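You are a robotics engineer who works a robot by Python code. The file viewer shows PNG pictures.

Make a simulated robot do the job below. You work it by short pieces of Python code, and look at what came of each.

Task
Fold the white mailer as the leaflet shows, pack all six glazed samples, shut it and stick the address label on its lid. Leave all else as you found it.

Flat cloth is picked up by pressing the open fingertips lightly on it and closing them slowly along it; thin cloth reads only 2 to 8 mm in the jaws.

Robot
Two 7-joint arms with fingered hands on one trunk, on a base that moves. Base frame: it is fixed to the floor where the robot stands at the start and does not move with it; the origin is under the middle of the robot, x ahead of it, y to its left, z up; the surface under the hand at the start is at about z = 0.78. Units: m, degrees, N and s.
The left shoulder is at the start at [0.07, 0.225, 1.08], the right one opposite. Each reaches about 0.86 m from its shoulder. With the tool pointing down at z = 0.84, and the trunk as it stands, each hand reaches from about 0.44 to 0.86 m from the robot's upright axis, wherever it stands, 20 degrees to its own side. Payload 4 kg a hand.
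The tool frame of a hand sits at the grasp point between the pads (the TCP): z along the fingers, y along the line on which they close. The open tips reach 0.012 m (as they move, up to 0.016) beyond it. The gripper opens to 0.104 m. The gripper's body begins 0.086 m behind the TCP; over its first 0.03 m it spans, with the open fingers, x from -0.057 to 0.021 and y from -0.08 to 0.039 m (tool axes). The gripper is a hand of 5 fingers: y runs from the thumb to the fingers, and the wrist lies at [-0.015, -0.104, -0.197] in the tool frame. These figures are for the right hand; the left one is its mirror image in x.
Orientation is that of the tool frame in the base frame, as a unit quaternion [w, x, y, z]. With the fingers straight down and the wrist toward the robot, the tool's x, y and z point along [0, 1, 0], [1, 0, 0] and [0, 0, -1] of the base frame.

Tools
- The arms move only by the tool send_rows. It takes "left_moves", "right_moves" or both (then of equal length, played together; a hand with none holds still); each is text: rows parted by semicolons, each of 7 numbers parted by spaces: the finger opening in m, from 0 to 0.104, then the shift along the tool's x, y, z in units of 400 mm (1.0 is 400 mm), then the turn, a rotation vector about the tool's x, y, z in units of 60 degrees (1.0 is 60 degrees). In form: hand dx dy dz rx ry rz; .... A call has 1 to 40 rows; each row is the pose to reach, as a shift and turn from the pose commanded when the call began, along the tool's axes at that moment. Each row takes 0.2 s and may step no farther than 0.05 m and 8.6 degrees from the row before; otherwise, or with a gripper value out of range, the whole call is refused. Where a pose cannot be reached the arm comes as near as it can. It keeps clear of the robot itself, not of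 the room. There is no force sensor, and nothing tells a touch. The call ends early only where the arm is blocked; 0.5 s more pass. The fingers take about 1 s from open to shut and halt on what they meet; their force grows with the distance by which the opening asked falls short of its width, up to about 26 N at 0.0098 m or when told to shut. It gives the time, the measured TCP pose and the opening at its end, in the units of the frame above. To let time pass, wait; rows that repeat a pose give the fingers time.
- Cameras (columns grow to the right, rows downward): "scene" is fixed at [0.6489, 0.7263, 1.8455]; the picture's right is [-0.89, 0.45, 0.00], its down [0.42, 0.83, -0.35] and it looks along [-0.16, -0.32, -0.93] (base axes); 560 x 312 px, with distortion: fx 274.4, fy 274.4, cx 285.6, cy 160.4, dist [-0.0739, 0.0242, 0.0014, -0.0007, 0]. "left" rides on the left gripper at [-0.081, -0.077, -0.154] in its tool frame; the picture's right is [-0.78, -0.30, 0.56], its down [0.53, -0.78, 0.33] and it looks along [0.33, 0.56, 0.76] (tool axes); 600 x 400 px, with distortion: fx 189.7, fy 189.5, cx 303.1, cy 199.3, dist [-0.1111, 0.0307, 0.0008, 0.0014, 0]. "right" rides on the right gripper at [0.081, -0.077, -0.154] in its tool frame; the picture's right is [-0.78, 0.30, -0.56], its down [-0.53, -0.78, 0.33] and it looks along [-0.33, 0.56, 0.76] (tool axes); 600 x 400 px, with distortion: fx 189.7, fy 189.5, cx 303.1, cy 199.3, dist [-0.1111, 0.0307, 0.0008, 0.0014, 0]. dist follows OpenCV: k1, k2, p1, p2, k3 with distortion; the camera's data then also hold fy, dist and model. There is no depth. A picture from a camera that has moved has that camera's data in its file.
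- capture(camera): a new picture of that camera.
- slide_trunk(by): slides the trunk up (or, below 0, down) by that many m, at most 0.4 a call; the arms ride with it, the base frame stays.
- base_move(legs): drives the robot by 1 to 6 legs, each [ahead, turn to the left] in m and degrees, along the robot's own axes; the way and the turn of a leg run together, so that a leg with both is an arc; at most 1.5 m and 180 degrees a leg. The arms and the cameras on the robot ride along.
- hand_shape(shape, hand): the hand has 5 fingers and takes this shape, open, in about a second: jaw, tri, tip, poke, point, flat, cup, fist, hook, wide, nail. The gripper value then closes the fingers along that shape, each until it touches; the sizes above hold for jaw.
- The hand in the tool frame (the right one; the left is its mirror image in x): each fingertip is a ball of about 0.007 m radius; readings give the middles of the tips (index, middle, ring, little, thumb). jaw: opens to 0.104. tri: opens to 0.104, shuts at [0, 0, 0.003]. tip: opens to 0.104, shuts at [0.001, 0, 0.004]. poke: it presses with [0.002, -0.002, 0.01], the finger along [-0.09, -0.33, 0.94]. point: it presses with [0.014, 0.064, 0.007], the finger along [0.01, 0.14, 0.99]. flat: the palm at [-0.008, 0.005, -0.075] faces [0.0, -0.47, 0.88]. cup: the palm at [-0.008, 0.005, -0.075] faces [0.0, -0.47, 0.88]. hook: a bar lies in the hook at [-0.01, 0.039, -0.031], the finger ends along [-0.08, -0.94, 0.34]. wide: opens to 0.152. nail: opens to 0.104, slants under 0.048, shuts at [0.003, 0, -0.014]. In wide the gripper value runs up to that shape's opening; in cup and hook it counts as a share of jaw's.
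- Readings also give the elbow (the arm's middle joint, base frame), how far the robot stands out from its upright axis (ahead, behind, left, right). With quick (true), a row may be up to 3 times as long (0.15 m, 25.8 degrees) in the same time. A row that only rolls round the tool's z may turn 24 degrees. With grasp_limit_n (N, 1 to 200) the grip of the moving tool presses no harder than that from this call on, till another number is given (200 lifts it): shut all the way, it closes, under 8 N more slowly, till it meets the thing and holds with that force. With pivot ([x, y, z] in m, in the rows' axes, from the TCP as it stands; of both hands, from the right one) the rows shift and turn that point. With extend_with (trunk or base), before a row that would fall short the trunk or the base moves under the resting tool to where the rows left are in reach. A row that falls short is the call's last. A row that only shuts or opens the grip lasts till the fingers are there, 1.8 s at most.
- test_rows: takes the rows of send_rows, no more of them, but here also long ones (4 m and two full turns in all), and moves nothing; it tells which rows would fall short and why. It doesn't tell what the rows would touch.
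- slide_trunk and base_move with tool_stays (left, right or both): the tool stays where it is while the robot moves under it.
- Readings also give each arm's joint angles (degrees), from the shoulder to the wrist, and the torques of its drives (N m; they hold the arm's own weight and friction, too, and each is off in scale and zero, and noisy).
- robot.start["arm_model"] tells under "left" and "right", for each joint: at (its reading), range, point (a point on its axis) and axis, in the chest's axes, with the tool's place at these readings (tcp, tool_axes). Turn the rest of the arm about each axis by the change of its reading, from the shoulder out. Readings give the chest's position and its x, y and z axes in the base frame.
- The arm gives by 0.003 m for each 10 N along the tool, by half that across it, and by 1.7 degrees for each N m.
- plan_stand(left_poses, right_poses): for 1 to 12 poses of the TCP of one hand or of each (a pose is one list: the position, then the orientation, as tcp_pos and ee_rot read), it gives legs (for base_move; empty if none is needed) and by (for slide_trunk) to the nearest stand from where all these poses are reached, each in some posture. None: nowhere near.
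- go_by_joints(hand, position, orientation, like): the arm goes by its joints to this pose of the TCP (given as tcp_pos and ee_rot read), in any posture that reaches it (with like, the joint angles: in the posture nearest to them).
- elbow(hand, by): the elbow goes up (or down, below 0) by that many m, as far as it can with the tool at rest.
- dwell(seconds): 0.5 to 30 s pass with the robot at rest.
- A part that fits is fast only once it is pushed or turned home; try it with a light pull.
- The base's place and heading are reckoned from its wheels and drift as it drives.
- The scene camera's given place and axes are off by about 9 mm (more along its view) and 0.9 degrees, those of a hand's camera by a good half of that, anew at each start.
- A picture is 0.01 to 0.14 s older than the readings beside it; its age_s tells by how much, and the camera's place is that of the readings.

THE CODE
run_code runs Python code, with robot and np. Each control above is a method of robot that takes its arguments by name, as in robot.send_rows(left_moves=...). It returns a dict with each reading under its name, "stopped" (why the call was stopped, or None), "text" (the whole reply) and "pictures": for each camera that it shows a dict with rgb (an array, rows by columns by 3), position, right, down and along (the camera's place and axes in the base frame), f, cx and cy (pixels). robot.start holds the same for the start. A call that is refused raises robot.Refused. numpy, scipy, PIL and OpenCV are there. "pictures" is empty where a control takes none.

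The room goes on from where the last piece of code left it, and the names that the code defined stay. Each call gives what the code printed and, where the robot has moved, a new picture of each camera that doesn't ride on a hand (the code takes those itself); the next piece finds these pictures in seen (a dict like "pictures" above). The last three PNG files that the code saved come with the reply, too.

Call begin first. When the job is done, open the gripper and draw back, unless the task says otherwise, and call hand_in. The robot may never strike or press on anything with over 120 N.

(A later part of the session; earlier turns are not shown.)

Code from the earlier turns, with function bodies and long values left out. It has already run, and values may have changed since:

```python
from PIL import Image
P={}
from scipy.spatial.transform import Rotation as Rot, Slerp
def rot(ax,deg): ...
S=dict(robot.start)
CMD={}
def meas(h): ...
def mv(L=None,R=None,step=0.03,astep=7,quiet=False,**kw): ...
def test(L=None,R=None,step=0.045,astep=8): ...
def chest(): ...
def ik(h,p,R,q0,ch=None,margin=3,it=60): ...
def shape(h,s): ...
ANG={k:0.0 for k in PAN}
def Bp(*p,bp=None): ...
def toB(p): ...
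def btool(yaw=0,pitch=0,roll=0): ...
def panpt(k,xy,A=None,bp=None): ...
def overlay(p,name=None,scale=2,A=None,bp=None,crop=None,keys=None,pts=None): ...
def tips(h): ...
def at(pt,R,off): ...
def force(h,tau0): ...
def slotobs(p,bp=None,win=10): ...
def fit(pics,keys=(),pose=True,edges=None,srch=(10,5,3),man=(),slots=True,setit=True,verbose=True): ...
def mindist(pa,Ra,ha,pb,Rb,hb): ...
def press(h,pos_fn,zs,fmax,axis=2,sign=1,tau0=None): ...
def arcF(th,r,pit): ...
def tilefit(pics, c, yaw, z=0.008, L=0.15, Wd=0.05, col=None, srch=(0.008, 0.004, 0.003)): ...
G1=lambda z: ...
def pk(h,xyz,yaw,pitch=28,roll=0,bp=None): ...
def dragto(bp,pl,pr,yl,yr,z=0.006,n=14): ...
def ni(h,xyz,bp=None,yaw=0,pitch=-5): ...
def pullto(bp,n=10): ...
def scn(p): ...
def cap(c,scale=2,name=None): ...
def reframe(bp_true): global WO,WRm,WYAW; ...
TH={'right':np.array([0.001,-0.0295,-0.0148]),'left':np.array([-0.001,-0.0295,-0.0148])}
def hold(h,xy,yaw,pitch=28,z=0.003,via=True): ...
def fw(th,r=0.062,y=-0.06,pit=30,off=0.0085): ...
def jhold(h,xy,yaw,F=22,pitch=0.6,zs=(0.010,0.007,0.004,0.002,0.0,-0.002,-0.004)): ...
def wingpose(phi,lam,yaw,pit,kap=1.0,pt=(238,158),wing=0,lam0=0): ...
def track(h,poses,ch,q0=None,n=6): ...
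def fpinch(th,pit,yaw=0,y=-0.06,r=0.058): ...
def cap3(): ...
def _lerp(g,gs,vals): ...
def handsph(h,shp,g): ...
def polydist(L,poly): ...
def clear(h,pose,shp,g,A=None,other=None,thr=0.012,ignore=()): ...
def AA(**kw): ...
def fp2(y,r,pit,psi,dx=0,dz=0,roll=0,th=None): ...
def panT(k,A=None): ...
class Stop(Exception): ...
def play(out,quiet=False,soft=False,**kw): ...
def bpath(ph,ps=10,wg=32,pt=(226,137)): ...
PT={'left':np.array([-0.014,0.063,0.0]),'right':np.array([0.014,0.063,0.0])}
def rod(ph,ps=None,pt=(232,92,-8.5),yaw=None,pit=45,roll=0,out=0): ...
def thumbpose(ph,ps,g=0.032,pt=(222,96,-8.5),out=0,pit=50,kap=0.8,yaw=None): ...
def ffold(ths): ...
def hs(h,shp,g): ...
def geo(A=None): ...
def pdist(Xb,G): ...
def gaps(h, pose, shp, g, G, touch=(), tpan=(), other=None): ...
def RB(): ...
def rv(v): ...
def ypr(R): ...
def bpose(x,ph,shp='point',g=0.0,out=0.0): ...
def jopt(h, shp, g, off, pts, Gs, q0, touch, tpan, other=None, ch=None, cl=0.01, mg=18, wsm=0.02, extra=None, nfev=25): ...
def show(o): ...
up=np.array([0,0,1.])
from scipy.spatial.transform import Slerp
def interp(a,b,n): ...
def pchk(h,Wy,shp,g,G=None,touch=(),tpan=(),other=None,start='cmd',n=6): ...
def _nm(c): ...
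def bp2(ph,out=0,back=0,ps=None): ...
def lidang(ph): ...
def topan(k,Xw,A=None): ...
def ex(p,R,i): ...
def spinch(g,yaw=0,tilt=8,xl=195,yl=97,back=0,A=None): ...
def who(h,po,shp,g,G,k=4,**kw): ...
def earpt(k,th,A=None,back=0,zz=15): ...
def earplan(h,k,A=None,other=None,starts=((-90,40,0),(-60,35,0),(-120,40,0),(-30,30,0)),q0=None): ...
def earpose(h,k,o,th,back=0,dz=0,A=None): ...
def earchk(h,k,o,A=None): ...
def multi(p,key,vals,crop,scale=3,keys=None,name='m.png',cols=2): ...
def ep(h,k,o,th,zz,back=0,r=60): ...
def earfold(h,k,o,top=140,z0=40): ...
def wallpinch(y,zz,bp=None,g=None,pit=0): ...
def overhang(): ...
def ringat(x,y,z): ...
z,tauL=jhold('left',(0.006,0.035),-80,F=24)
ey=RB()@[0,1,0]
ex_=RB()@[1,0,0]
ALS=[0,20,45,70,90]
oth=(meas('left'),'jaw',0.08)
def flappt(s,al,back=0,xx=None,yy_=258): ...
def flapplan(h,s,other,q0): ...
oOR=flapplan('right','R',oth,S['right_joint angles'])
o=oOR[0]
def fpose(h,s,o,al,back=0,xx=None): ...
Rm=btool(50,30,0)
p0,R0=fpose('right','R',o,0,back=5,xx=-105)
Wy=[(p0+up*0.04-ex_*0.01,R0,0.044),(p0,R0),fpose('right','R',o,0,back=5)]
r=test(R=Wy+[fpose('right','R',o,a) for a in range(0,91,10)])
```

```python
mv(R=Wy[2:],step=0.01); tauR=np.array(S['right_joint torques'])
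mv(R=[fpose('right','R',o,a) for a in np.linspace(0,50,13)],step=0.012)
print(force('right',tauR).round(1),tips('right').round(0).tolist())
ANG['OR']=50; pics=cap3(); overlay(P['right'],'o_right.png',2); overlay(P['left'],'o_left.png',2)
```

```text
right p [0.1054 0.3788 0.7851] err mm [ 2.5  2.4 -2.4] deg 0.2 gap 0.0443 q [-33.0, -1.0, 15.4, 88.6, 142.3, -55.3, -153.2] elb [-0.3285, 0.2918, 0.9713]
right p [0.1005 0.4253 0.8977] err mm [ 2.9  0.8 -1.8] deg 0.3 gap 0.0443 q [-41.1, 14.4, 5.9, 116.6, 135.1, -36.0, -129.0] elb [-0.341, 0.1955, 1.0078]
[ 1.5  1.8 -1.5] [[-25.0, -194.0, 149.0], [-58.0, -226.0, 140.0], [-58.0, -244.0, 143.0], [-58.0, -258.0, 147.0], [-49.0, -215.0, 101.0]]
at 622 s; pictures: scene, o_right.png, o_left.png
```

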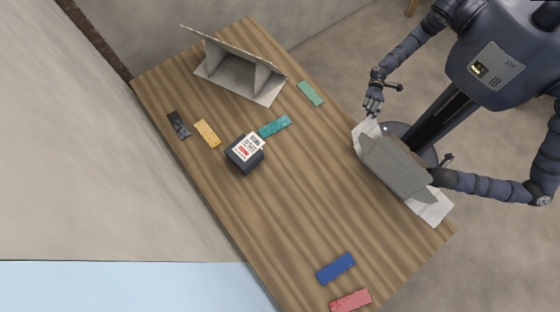

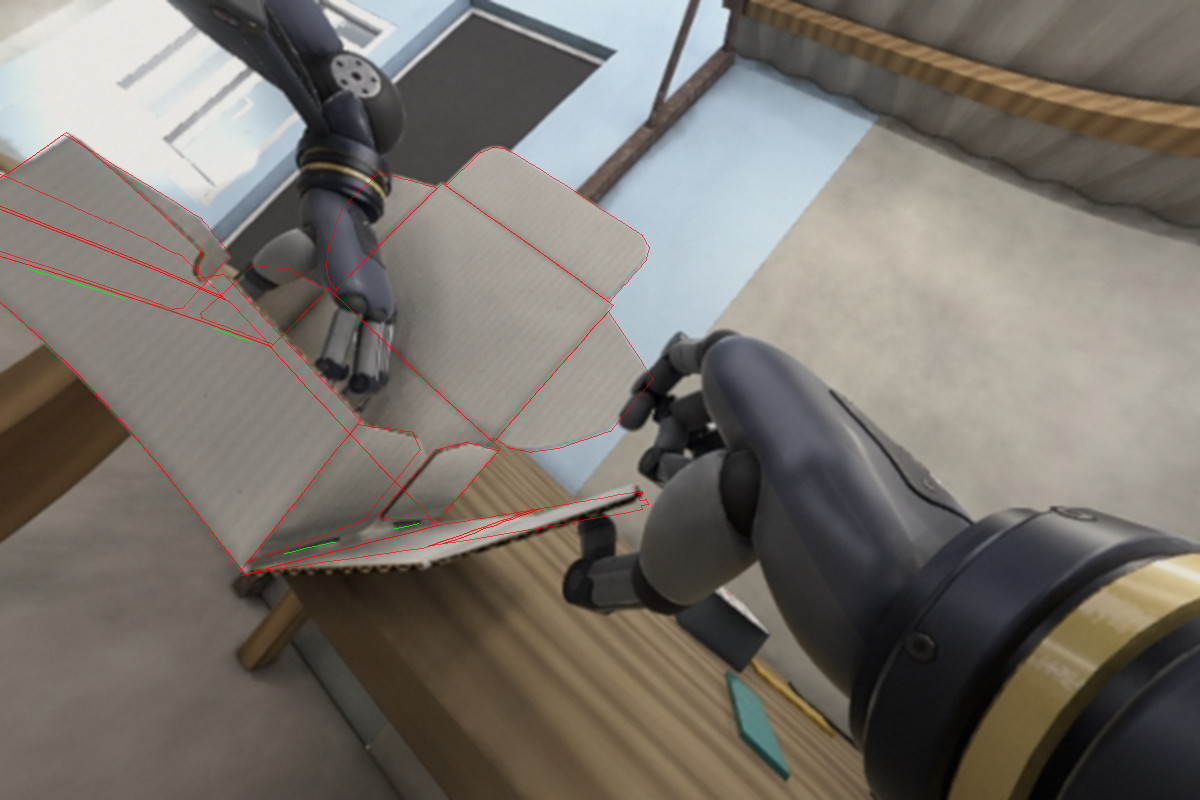

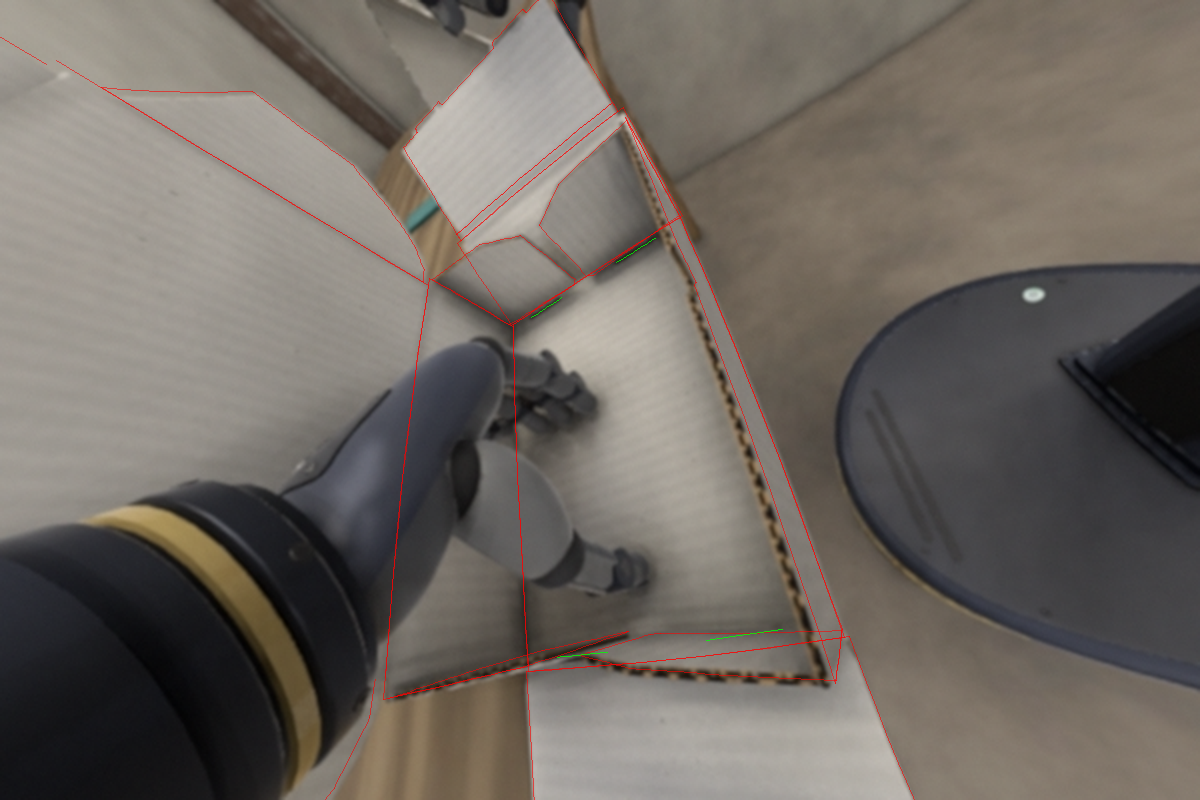

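```python
mv(R=[fpose('right','R',o,a) for a in np.linspace(54,90,10)],step=0.012)
print(force('right',tauR).round(1),force('left',tauL).round(1),tips('right').round(0).tolist())
ANG.update(OR=84,SR=7,IR=7); pics=cap3(); overlay(P['right'],'o_right.png',2); overlay(P['left'],'o_left.png',2)
```

```text
right p [0.0823 0.5059 0.9321] err mm [ 1.9 -0.3 -1.6] deg 0.5 gap 0.0444 q [-35.2, 27.2, -11.2, 123.8, 138.9, -16.5, -100.1] elb [-0.2857, 0.1412, 1.0072]
[ 1.7  3.4 -1.7] [-1.3  1.  24.8] [[-12.0, -125.0, 182.0], [-45.0, -156.0, 170.0], [-43.0, -173.0, 165.0], [-41.0, -188.0, 163.0], [-51.0, -129.0, 138.0]]
at 624 s; pictures: scene, o_right.png, o_left.png
```

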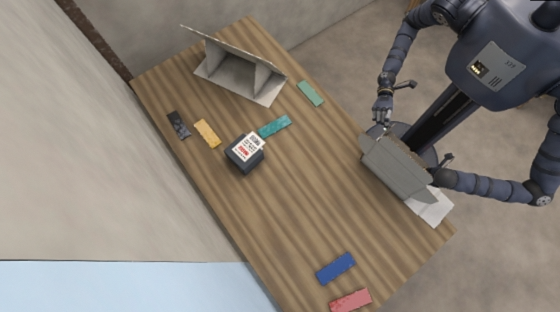

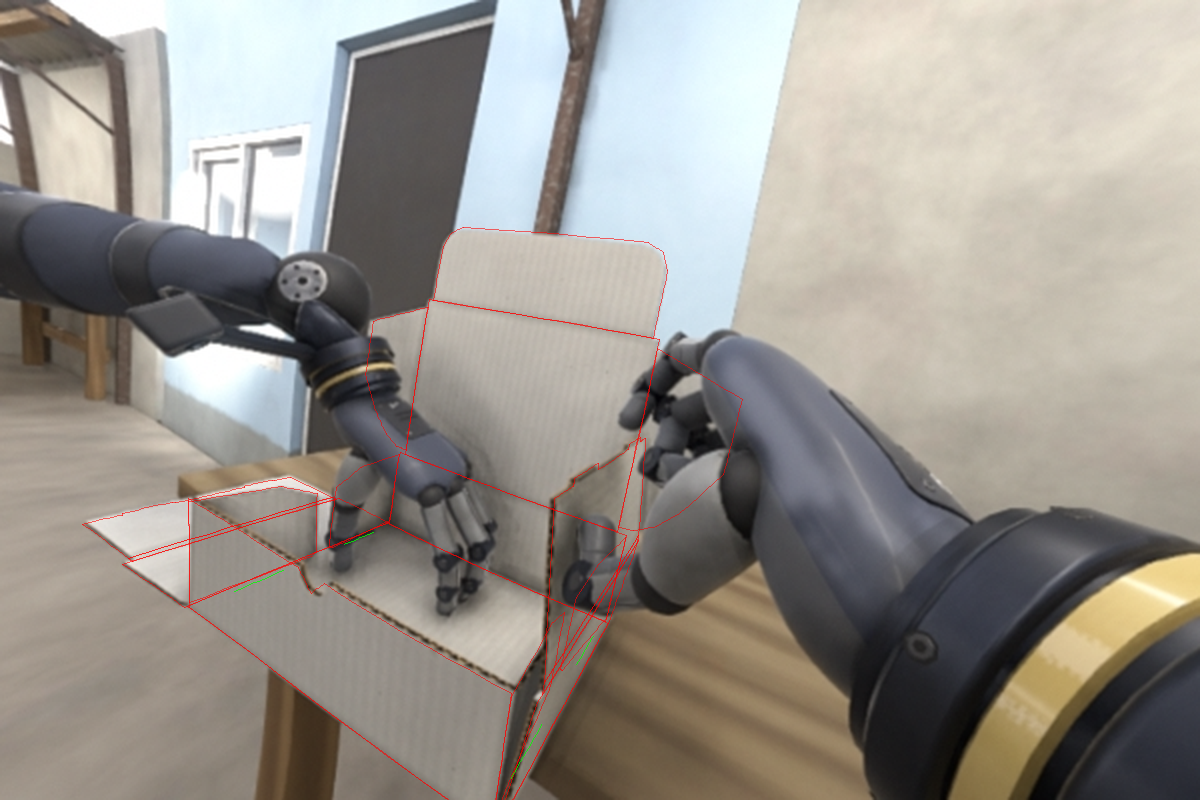

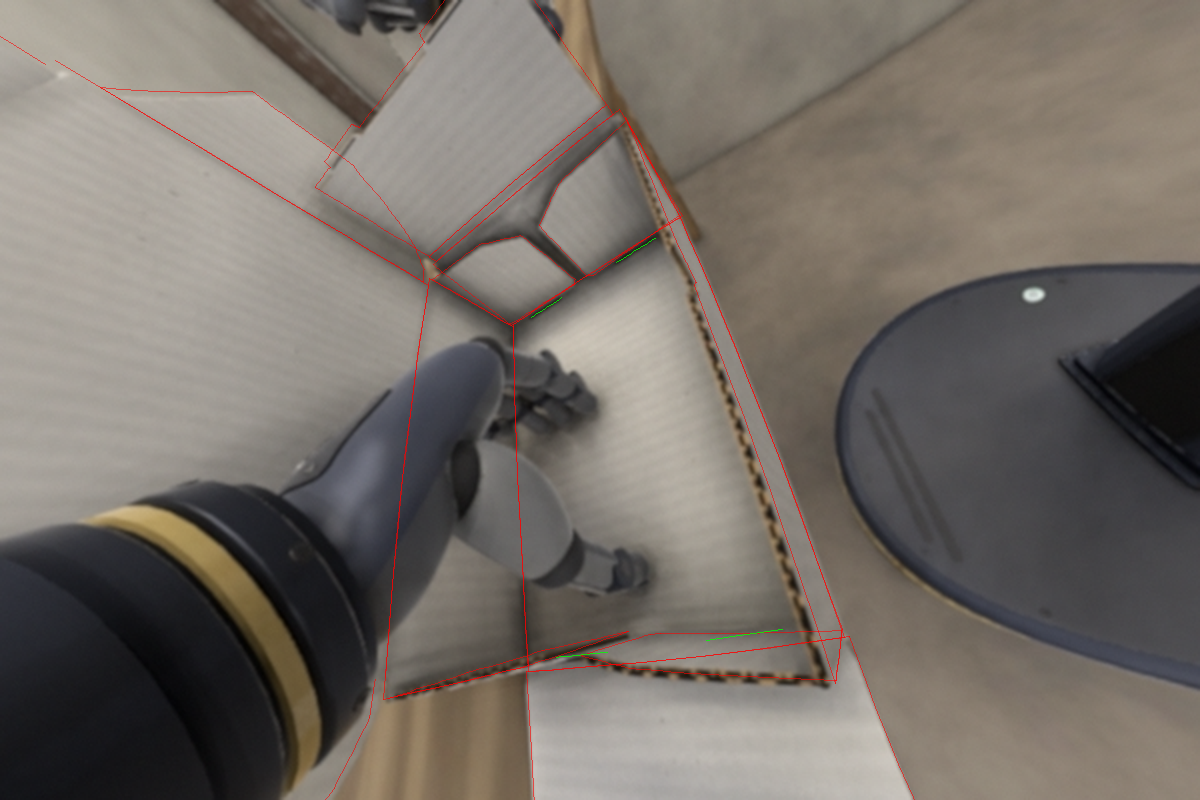

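```python
mv(R=[fpose('right','R',o,a) for a in (93,96,99)],step=0.012,quiet=True)
ANG.update(OR=90,SR=10,IR=10); pics=cap3(); overlay(P['right'],'o1.png',2)
print(force('right',tauR).round(1),force('left',tauL).round(1))
mv(R=[fpose('right','R',o,a) for a in np.linspace(94,36,13)],step=0.012,quiet=True)
ANG.update(OR=48,SR=0,IR=0); pics=cap3(); fit(pics,('OR',),pose=False,srch=(14,8,4),edges=['OR','IR']); overlay(P['right'],'o_right.png',2); overlay(P['left'],'o_left.png',2)
```

```text
[-1.8 -1.9  0.1] [-1.1  1.3 24.6]
fit pose [-271.3  129.3    1.2] {'OR': np.float64(56.8)} edges 29 slots 2 med px 0.55
at 629 s; pictures: scene, o1.png, o_right.png, o_left.png
```

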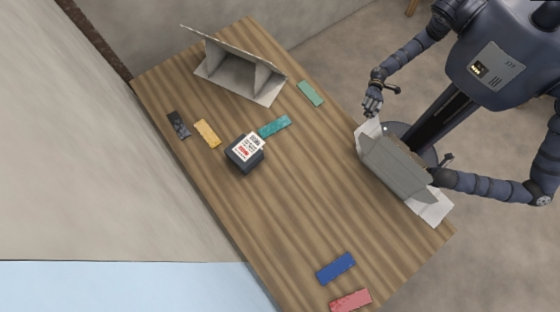

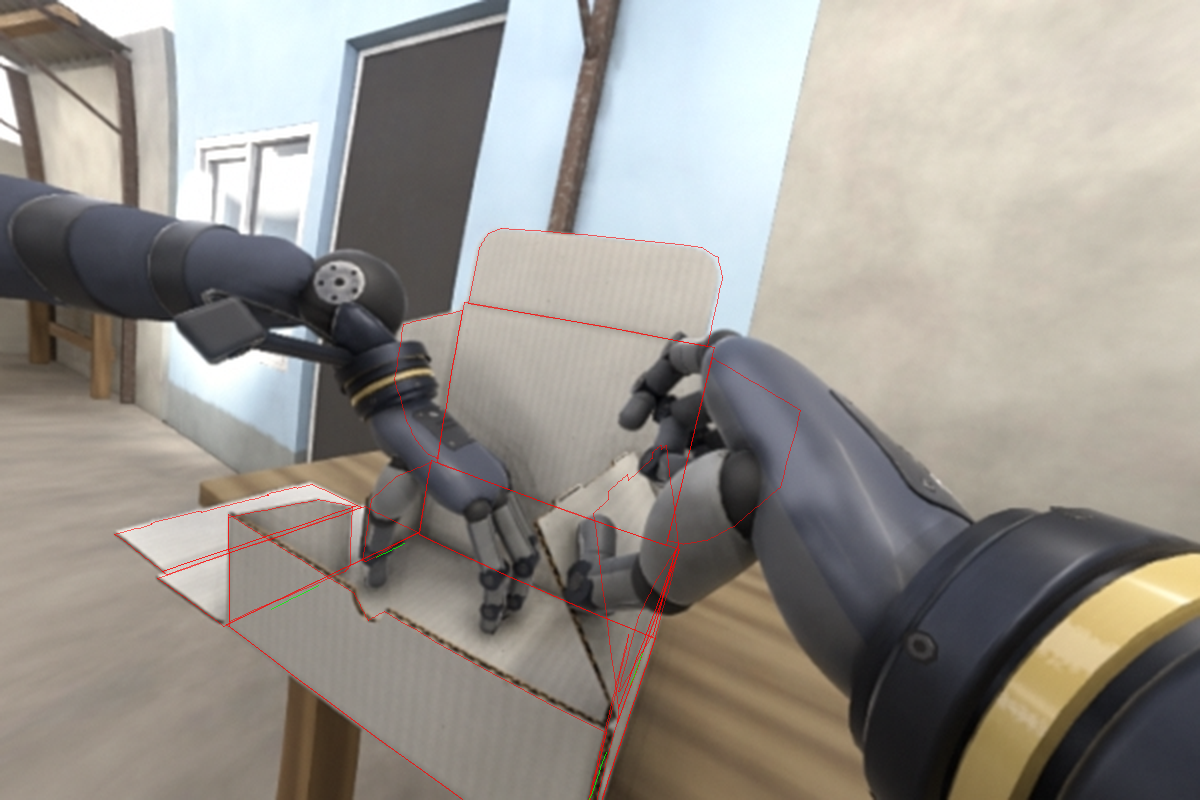

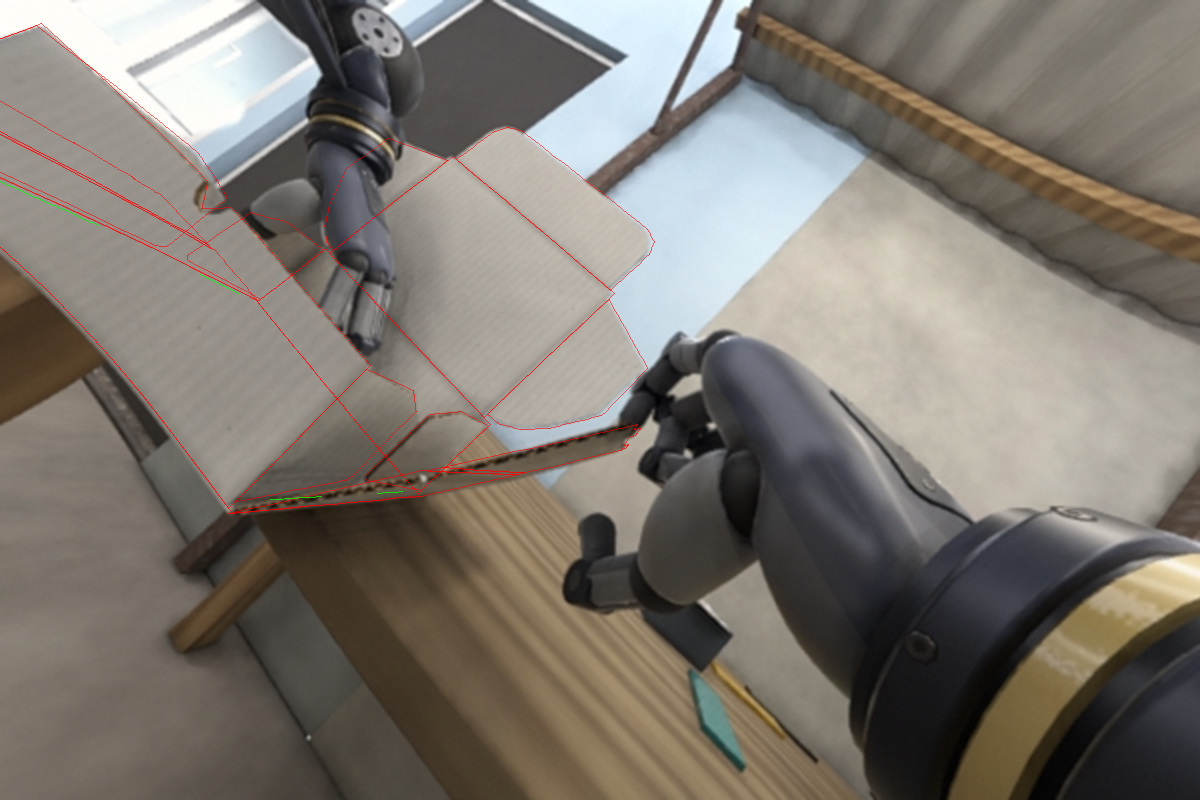

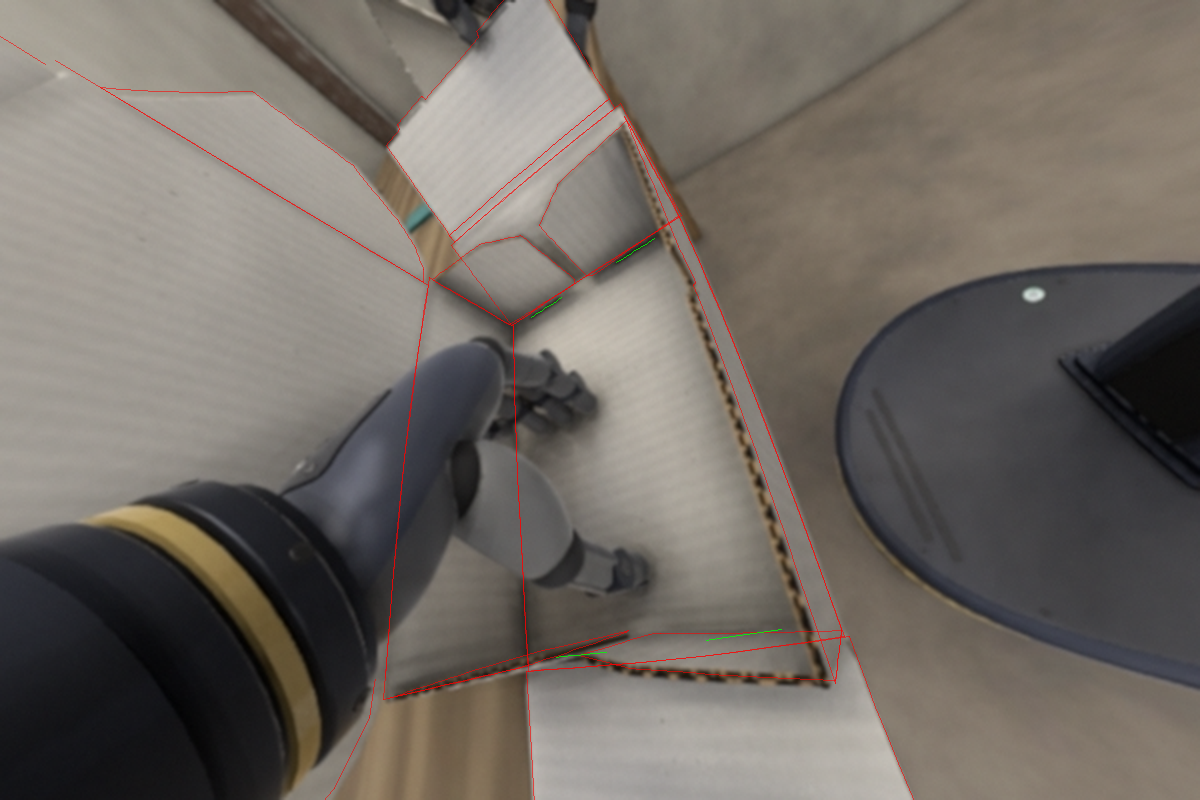

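```python
p1,R1=fpose('right','R',o,46)
mv(R=[(p1,R1),(p1-ex_*0.065,R1),(p1-ex_*0.06-ey*0.09,R1)],step=0.02,quiet=True)
def rollpose(s,al,be,a=48,b=52,dyaw=10,x0=-4,pmax=60,gmax=None,back=0,sq=0):
    h='left' if s=='L' else 'right'; sy=1 if s=='L' else -1
    A=AA(**{'O'+s:al,'S'+s:be/2,'I'+s:be/2})
    f=toB(panpt('I'+s,[(0,sy*(202.5+b),-8.3-back)],A)[0]); t=toB(panpt('O'+s,[(0,sy*(196.5-a),-8.3)],A)[0])
    ds=-sy*(f[1]-t[1]); dz=f[2]-t[2]; pit=min(pmax,np.degrees(np.arctan2(dz,ds))); g=np.clip(np.hypot(ds,dz)-0.014-sq,0,0.09 if gmax is None else gmax)
    R=RB()@rot([1,0,0],-sy*pit)@RB().T@btool(-sy*(90-dyaw),0)
    # contact finger: the one that leads when the hand is yawed (index)
    off=np.array([-sy*0.006,0.007+g/2,0.004]); 
    return (at(Bp(x0/1000-0.012,f[1],f[2]),R,off),R,float(g)),A
oth=(meas('left'),'jaw',0.08); TCH=('itip','i2','mtip','m2','rtip','r2','ttip','t2')
seq=[(57,0,0.07),(70,5,0.08),(85,12,None),(90,30,None),(90,60,None),(90,90,None),(90,120,None),(90,150,None),(90,170,None),(90,180,None)]
for dy in (0,10):
  print('dyaw',dy)
  for al,be,gm in seq:
    po,A=rollpose('R',al,be,gmax=gm,dyaw=dy); print(al,be,'g %.3f'%po[2],ypr(po[1]).round(0),who('right',po,'jaw',po[2],geo(A),k=7,other=oth))
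  b=track('right',[rollpose('R',al,be,gmax=gm,dyaw=dy)[0][:2] for al,be,gm in seq],chest(),n=5); print(b[0]); print(b[1].round(0)[[0,3,5,-1]])
```

```text
dyaw 0
57 0 g 0.070 [90. 60.  0.] {'itip': 0, 'mtip': 0, 'm2': 1, 'i2': 1, 'rtip': 2, 'r2': 2, 'i1': 5}
70 5 g 0.080 [90. 60.  0.] {'itip': 0, 'mtip': 0, 'i2': 3, 'm2': 3, 'rtip': 3, 'r2': 5, 'i1': 13}
85 12 g 0.090 [90. 60.  0.] {'itip': 0, 'mtip': 0, 'rtip': 4, 'i2': 4, 'm2': 4, 'r2': 8, 'ltip': 18}
90 30 g 0.090 [90. 60.  0.] {'itip': 0, 'mtip': 0, 'rtip': 4, 'i2': 5, 'm2': 5, 'r2': 9, 'ltip': 18}
90 60 g 0.087 [90. 59.  0.] {'mtip': 0, 'itip': 0, 'ttip': 2, 'rtip': 4, 'm2': 5, 'i2': 5, 't2': 6}
90 90 g 0.074 [90. 43.  0.] {'itip': 0, 'mtip': 0, 'ttip': 1, 'rtip': 3, 'm2': 5, 'i2': 5, 't2': 5}
90 120 g 0.056 [90. 27.  0.] {'itip': 0, 'mtip': 0, 'ttip': 1, 'rtip': 2, 't2': 4, 'i2': 5, 'm2': 5}
90 150 g 0.034 [90. 10.  0.] {'itip': 0, 'mtip': 0, 'ttip': 1, 'rtip': 2, 'ltip': 3, 't2': 4, 'm2': 4}
90 170 g 0.018 [90. -2.  0.] {'ltip': 0, 'ttip': 0, 'mtip': 0, 'itip': 0, 'rtip': 1, 't2': 2, 'l2': 4}
90 180 g 0.009 [ 90. -10.   0.] {'itip': -4, 'mtip': -2, 'rtip': -2, 'ltip': -2, 'ttip': 0, 'i2': 0, 't2': 1}
(10, np.float64(21.27097517090688))
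[[   5.   37.  -18.   69.  136.  -94. -112.]
 [   3.   32.  -22.   82.  132.  -80. -107.]
 [   5.   35.  -29.   92.  117.  -66.  -97.]
 [  27.   38.  -57.  110.   59.  -71.  -38.]]
dyaw 10
57 0 g 0.070 [85. 60.  9.] {'itip': 0, 'i2': 1, 'mtip': 3, 'm2': 3, 'i1': 5, 'm1': 7, 'rtip': 7}
70 5 g 0.080 [85. 60.  9.] {'itip': 0, 'mtip': 2, 'i2': 2, 'm2': 5, 'rtip': 7, 'r2': 10, 'i1': 13}
85 12 g 0.090 [85. 60.  9.] {'itip': 0, 'mtip': 1, 'i2': 4, 'm2': 6, 'rtip': 6, 'r2': 10, 'i1': 21}
90 30 g 0.090 [85. 60.  9.] {'itip': 0, 'mtip': 0, 'rtip': 4, 'm2': 5, 'i2': 5, 'r2': 9, 'ltip': 18}
90 60 g 0.087 [85. 58.  9.] {'mtip': -1, 'itip': 0, 'rtip': 1, 'ttip': 1, 'm2': 4, 'i2': 5, 'r2': 6}
90 90 g 0.074 [83. 43.  7.] {'mtip': -2, 'rtip': -1, 'itip': 0, 'ttip': 1, 'm2': 3, 'r2': 4, 'ltip': 5}
90 120 g 0.056 [81. 27.  5.] {'rtip': -2, 'mtip': -2, 'ltip': -1, 'itip': 0, 'ttip': 1, 'r2': 2, 'm2': 2}
90 150 g 0.034 [80. 10.  2.] {'ltip': -6, 'rtip': -4, 'mtip': -2, 'l2': -2, 'r2': 0, 'itip': 0, 'ttip': 1}
90 170 g 0.018 [80. -2. -0.] {'ltip': -8, 'rtip': -5, 'l2': -4, 'mtip': -3, 'r2': -1, 'itip': 0, 'ttip': 1}
90 180 g 0.009 [ 80. -10.  -2.] {'rtip': -8, 'ltip': -7, 'l2': -7, 'r2': -4, 'itip': -3, 'mtip': -3, 'm2': -2}
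(10, np.float64(25.083284770532174))
[[   0.   38.  -17.   73.  139.  -87. -105.]
 [  -2.   34.  -21.   86.  134.  -73. -101.]
 [   1.   37.  -29.   96.  118.  -58.  -90.]
 [  25.   40.  -58.  114.   52.  -67.  -26.]]
at 631 s; pictures: scene
```

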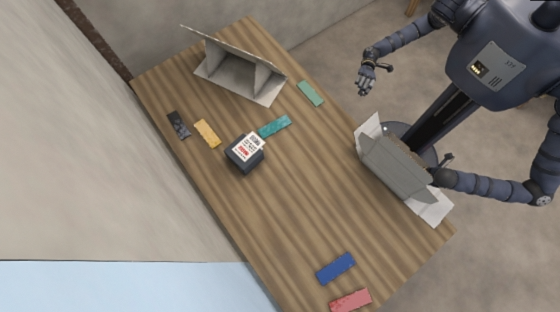

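```python
def rp(s,al,be,**kw):
    k=dict(a=50,b=50,dyaw=0); k.update(kw); return rollpose(s,al,be,**k)[0]
shape('right','jaw')
p0,R0,g0=rp('R',57,0,gmax=0.07,back=15)
Wy=[(p0-ey*0.06+up*0.005,R0,0.07),(p0,R0,0.07)]
pchk('right',Wy,'jaw',0.07,other=oth)
S1=[rp('R',al,be,gmax=gm) for al,be,gm in [(57,0,0.07),(63,2,0.074),(69,5,0.078),(75,8,0.083),(81,11,0.09),(86,14,0.09),(90,20,0.09),(90,30,0.09),(90,40,0.09),(90,50,0.09),(90,60,0.09)]]
r=test(R=Wy+S1+[rp('R',90,b) for b in range(70,181,10)])
if 'every row' in r['text']:
    mv(R=Wy,step=0.02); tauR=np.array(S['right_joint torques']); p=cap('right',0); overlay(p,'o1.png',1.5)
    mv(R=S1,step=0.012); print(force('right',tauR).round(1),force('left',tauL).round(1),tips('right').round(0).tolist())
    ANG.update(OR=90,SR=30,IR=30); pics=cap3(); overlay(P['right'],'o_right.png',2); overlay(P['left'],'o_left.png',2)
```

```text
right jaw 0.0971 [[0.0061, 0.0576, 0.0029], [-0.0115, 0.0529, 0.0049], [-0.0274, 0.0507, 0.0028], [-0.0434, 0.0497, -0.015], [0.0009, -0.0594, 0.0016]]
gaps ['ttip 26', 'mtip 15']
33 rows: every row is in reach
right fingertips at the last pose, as now bent (base frame): [[0.077, 0.565, 0.808], [0.094, 0.564, 0.805], [0.111, 0.566, 0.808], [0.127, 0.568, 0.825], [0.11, 0.453, 0.808]]
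right p [0.1253 0.3946 0.8438] err mm [ 1.4  0.1 -2. ] deg 0.3 gap 0.0711 q [6.2, 33.5, -13.4, 63.4, 131.4, -99.0, -112.2] elb [-0.0815, 0.156, 0.9846]
right p [0.0958 0.5203 0.854 ] err mm [4.2 0.3 0.1] deg 0.6 gap 0.0884 q [2.8, 25.0, -18.3, 78.3, 125.3, -83.0, -106.7] elb [-0.1076, 0.1978, 0.9616]
[ -0.5 -11.8   2.4] [-0.1  0.  23.1] [[-12.0, -79.0, 116.0], [5.0, -79.0, 116.0], [22.0, -82.0, 119.0], [36.0, -96.0, 127.0], [-5.0, -129.0, 28.0]]
at 639 s; pictures: scene, o1.png, o_right.png, o_left.png
```

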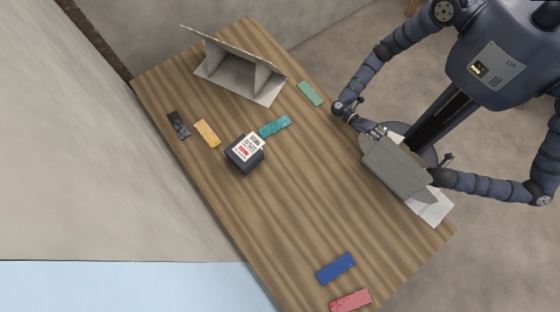

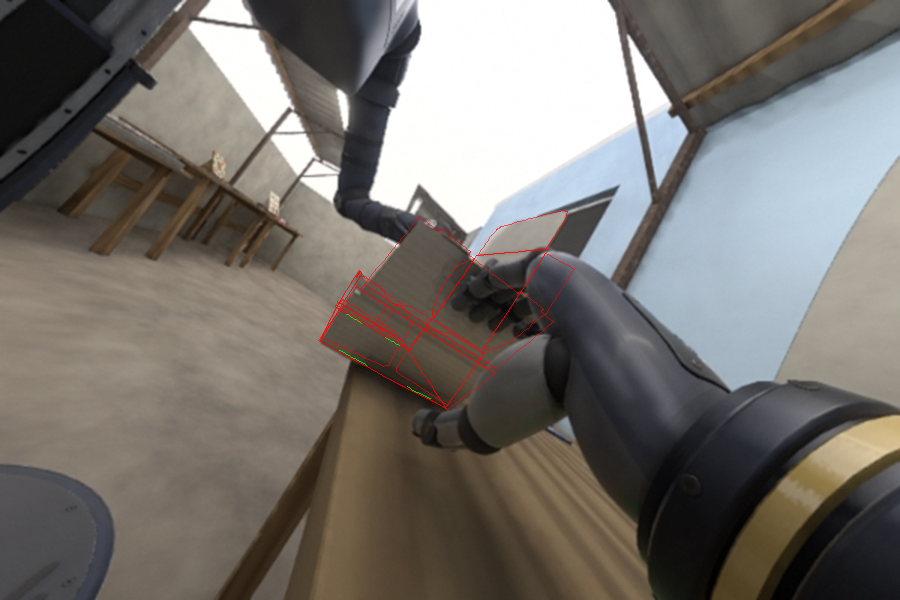

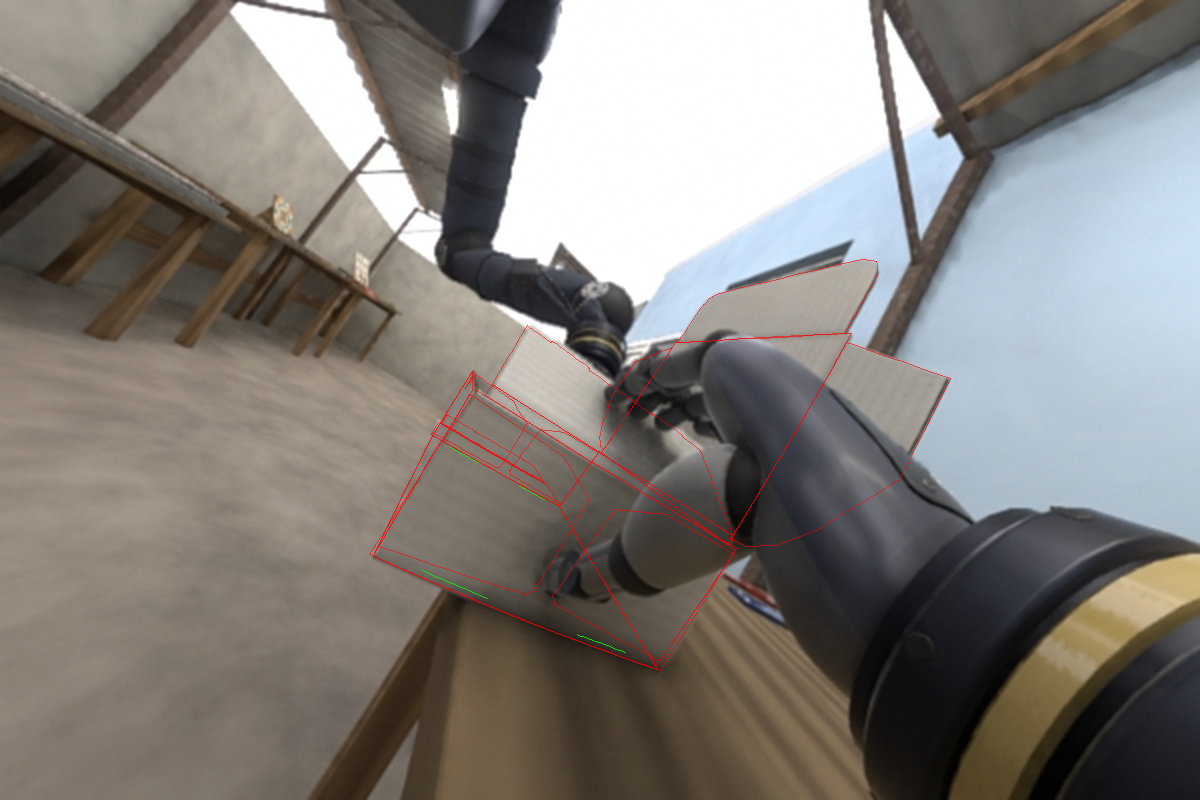

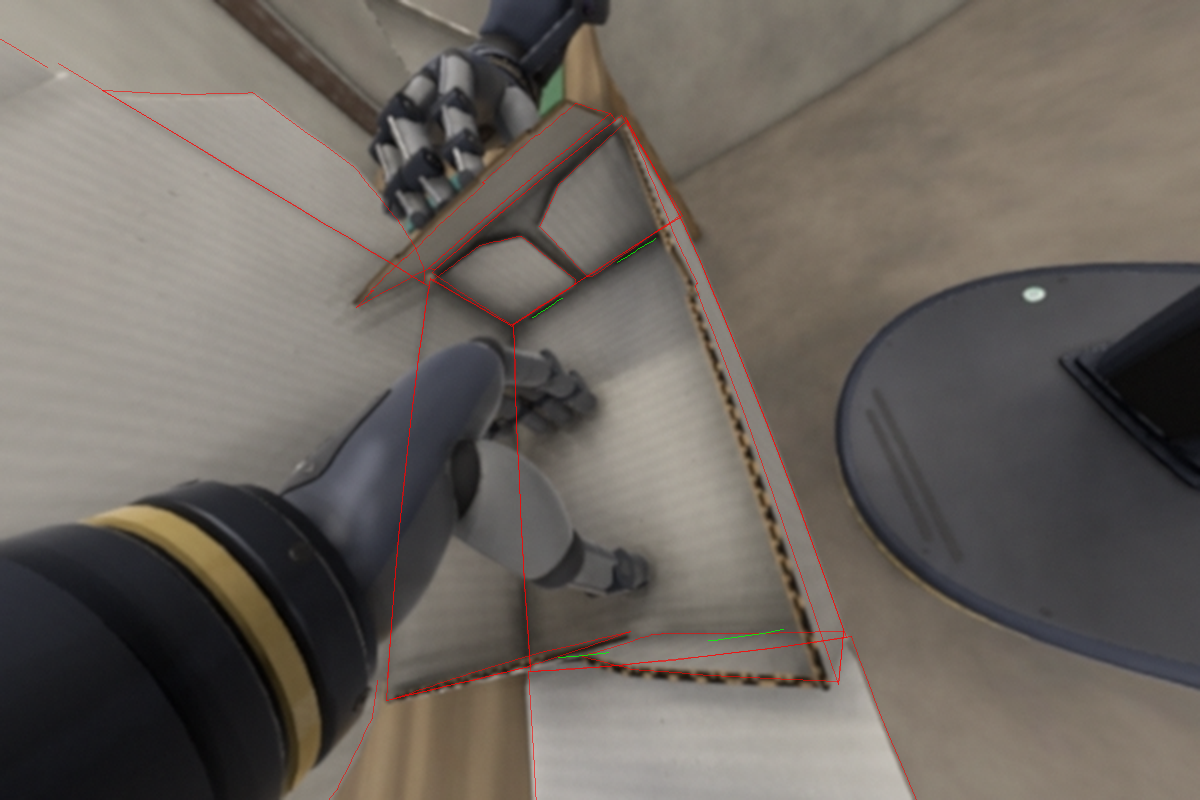

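```python
mv(R=[rp('R',90,b) for b in np.arange(66,131,6.4)],step=0.012); print(force('left',tauL).round(1),tips('right').round(0).tolist(),S['right_fingertips'])
ANG.update(OR=90,SR=65,IR=65); pics=cap3(); overlay(P['right'],'o_right.png',2); overlay(P['left'],'o_left.png',2)
```

```text
right p [0.0921 0.5252 0.8245] err mm [ 1.8  0.1 -0.7] deg 0.2 gap 0.0514 q [6.8, 35.5, -30.9, 100.4, 93.6, -63.2, -77.8] elb [-0.0807, 0.1503, 0.9894]
[-1.   0.5 24.1] [[-14.0, -69.0, 55.0], [2.0, -69.0, 55.0], [18.0, -72.0, 58.0], [34.0, -79.0, 69.0], [-8.0, -128.0, 29.0]] [[0.0063, 0.034, 0.0042], [-0.0105, 0.034, 0.0046], [-0.0265, 0.0323, 0.0001], [-0.042, 0.0313, -0.0124], [-0.0008, -0.0306, 0.0029]]
at 642 s; pictures: scene, o_right.png, o_left.png
```

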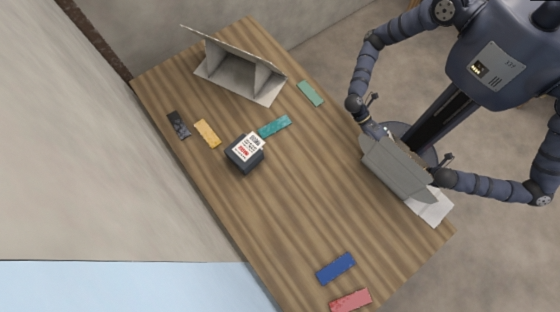

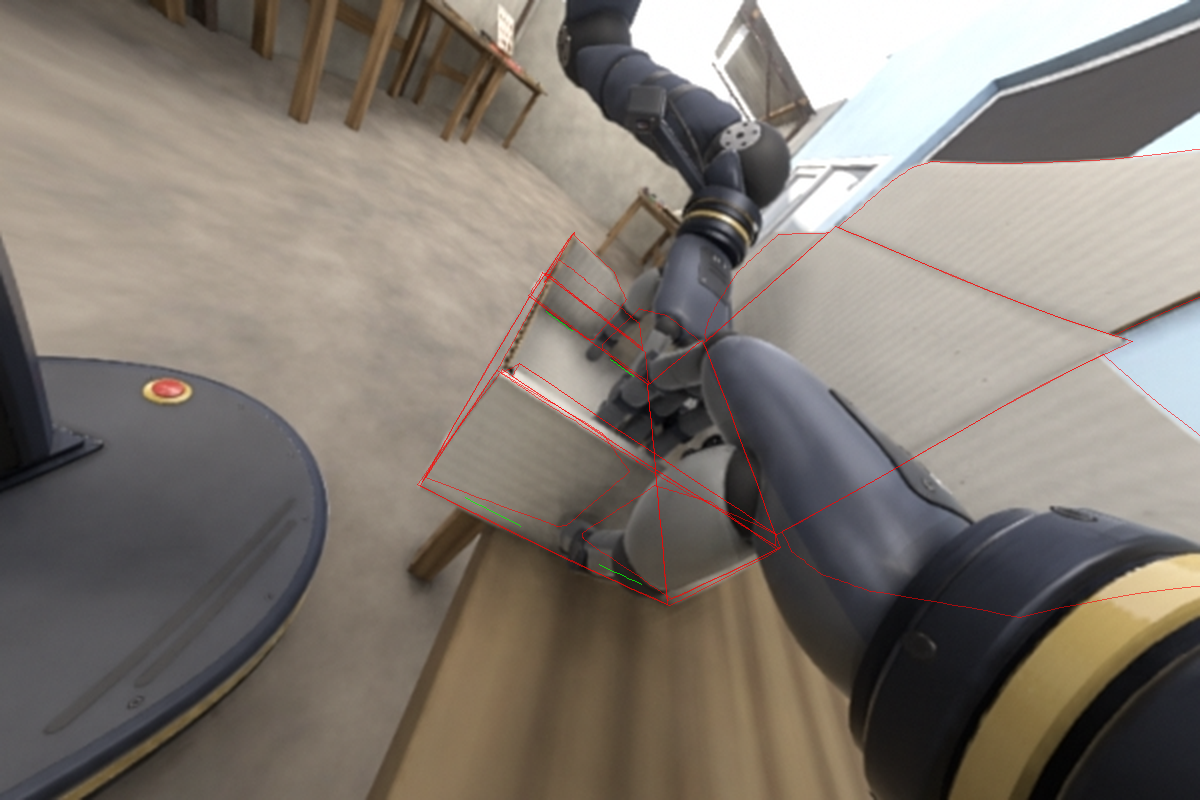

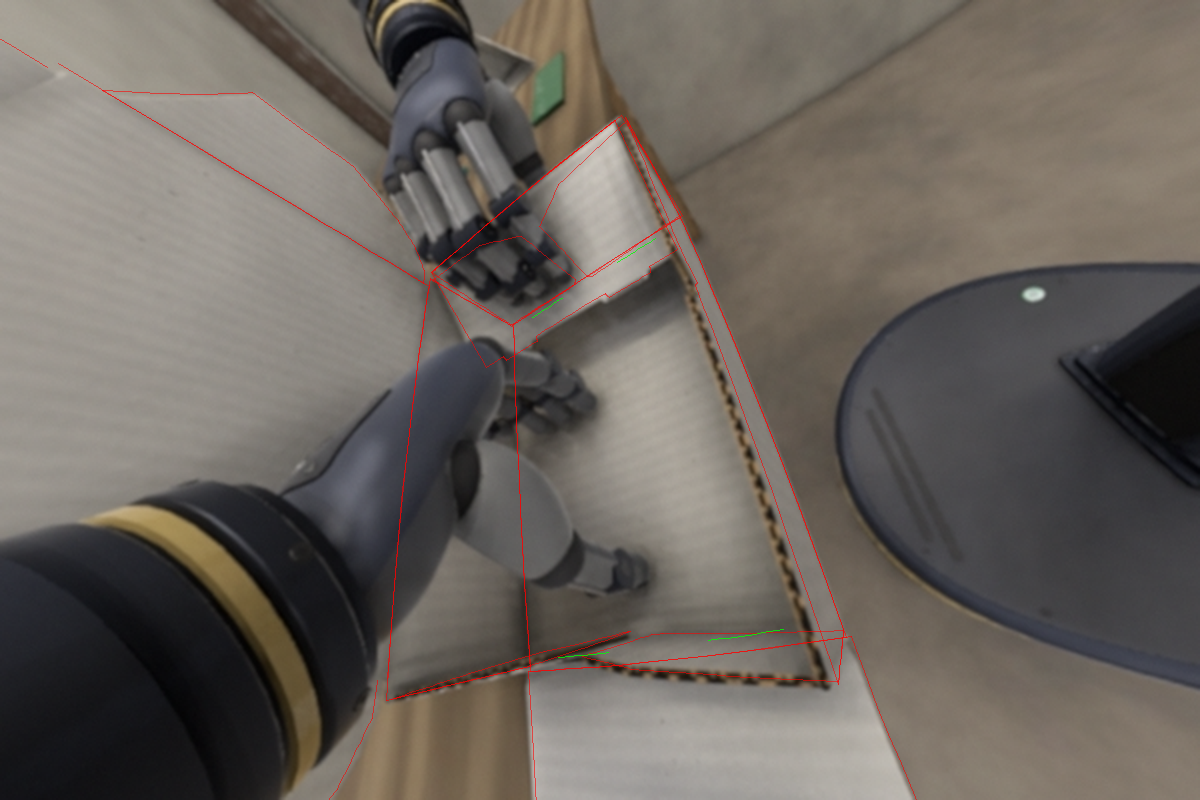

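```python
mv(R=[rp('R',90,b) for b in np.linspace(135,165,7)],step=0.012); print(force('left',tauL).round(1),tips('right').round(0).tolist(),S['right_fingertips'])
ANG.update(OR=90,SR=82.5,IR=82.5); pics=cap3(); overlay(P['right'],'o_right.png',2)
def zoom(p,crop,scale,name): 
    I=Image.fromarray(p['rgb']).crop(crop); I=I.resize((int(I.width*scale),int(I.height*scale)),Image.LANCZOS)
    if name: I.save(name)
    return I
zoom(P['left'],(190,40,370,200),7,'z.png'); overlay(P['left'],'o_left.png',7,crop=(190,40,370,200),keys=['base','IR','OR'])
```

```text
right p [0.0945 0.5154 0.8127] err mm [ 1.7 -0.1 -1.8] deg 0.2 gap 0.0283 q [12.8, 36.8, -38.7, 106.5, 73.5, -65.8, -58.9] elb [-0.0518, 0.1525, 0.9991]
[-1.1  0.5 24.1] [[-14.0, -93.0, 32.0], [2.0, -93.0, 33.0], [19.0, -87.0, 36.0], [35.0, -94.0, 47.0], [-8.0, -128.0, 28.0]] [[0.0057, 0.0188, 0.0035], [-0.0107, 0.0183, 0.0024], [-0.0269, 0.025, 0.0004], [-0.0432, 0.0191, -0.0118], [0.0, -0.0162, 0.0021]]
at 644 s; pictures: scene, o_right.png, z.png, o_left.png
```

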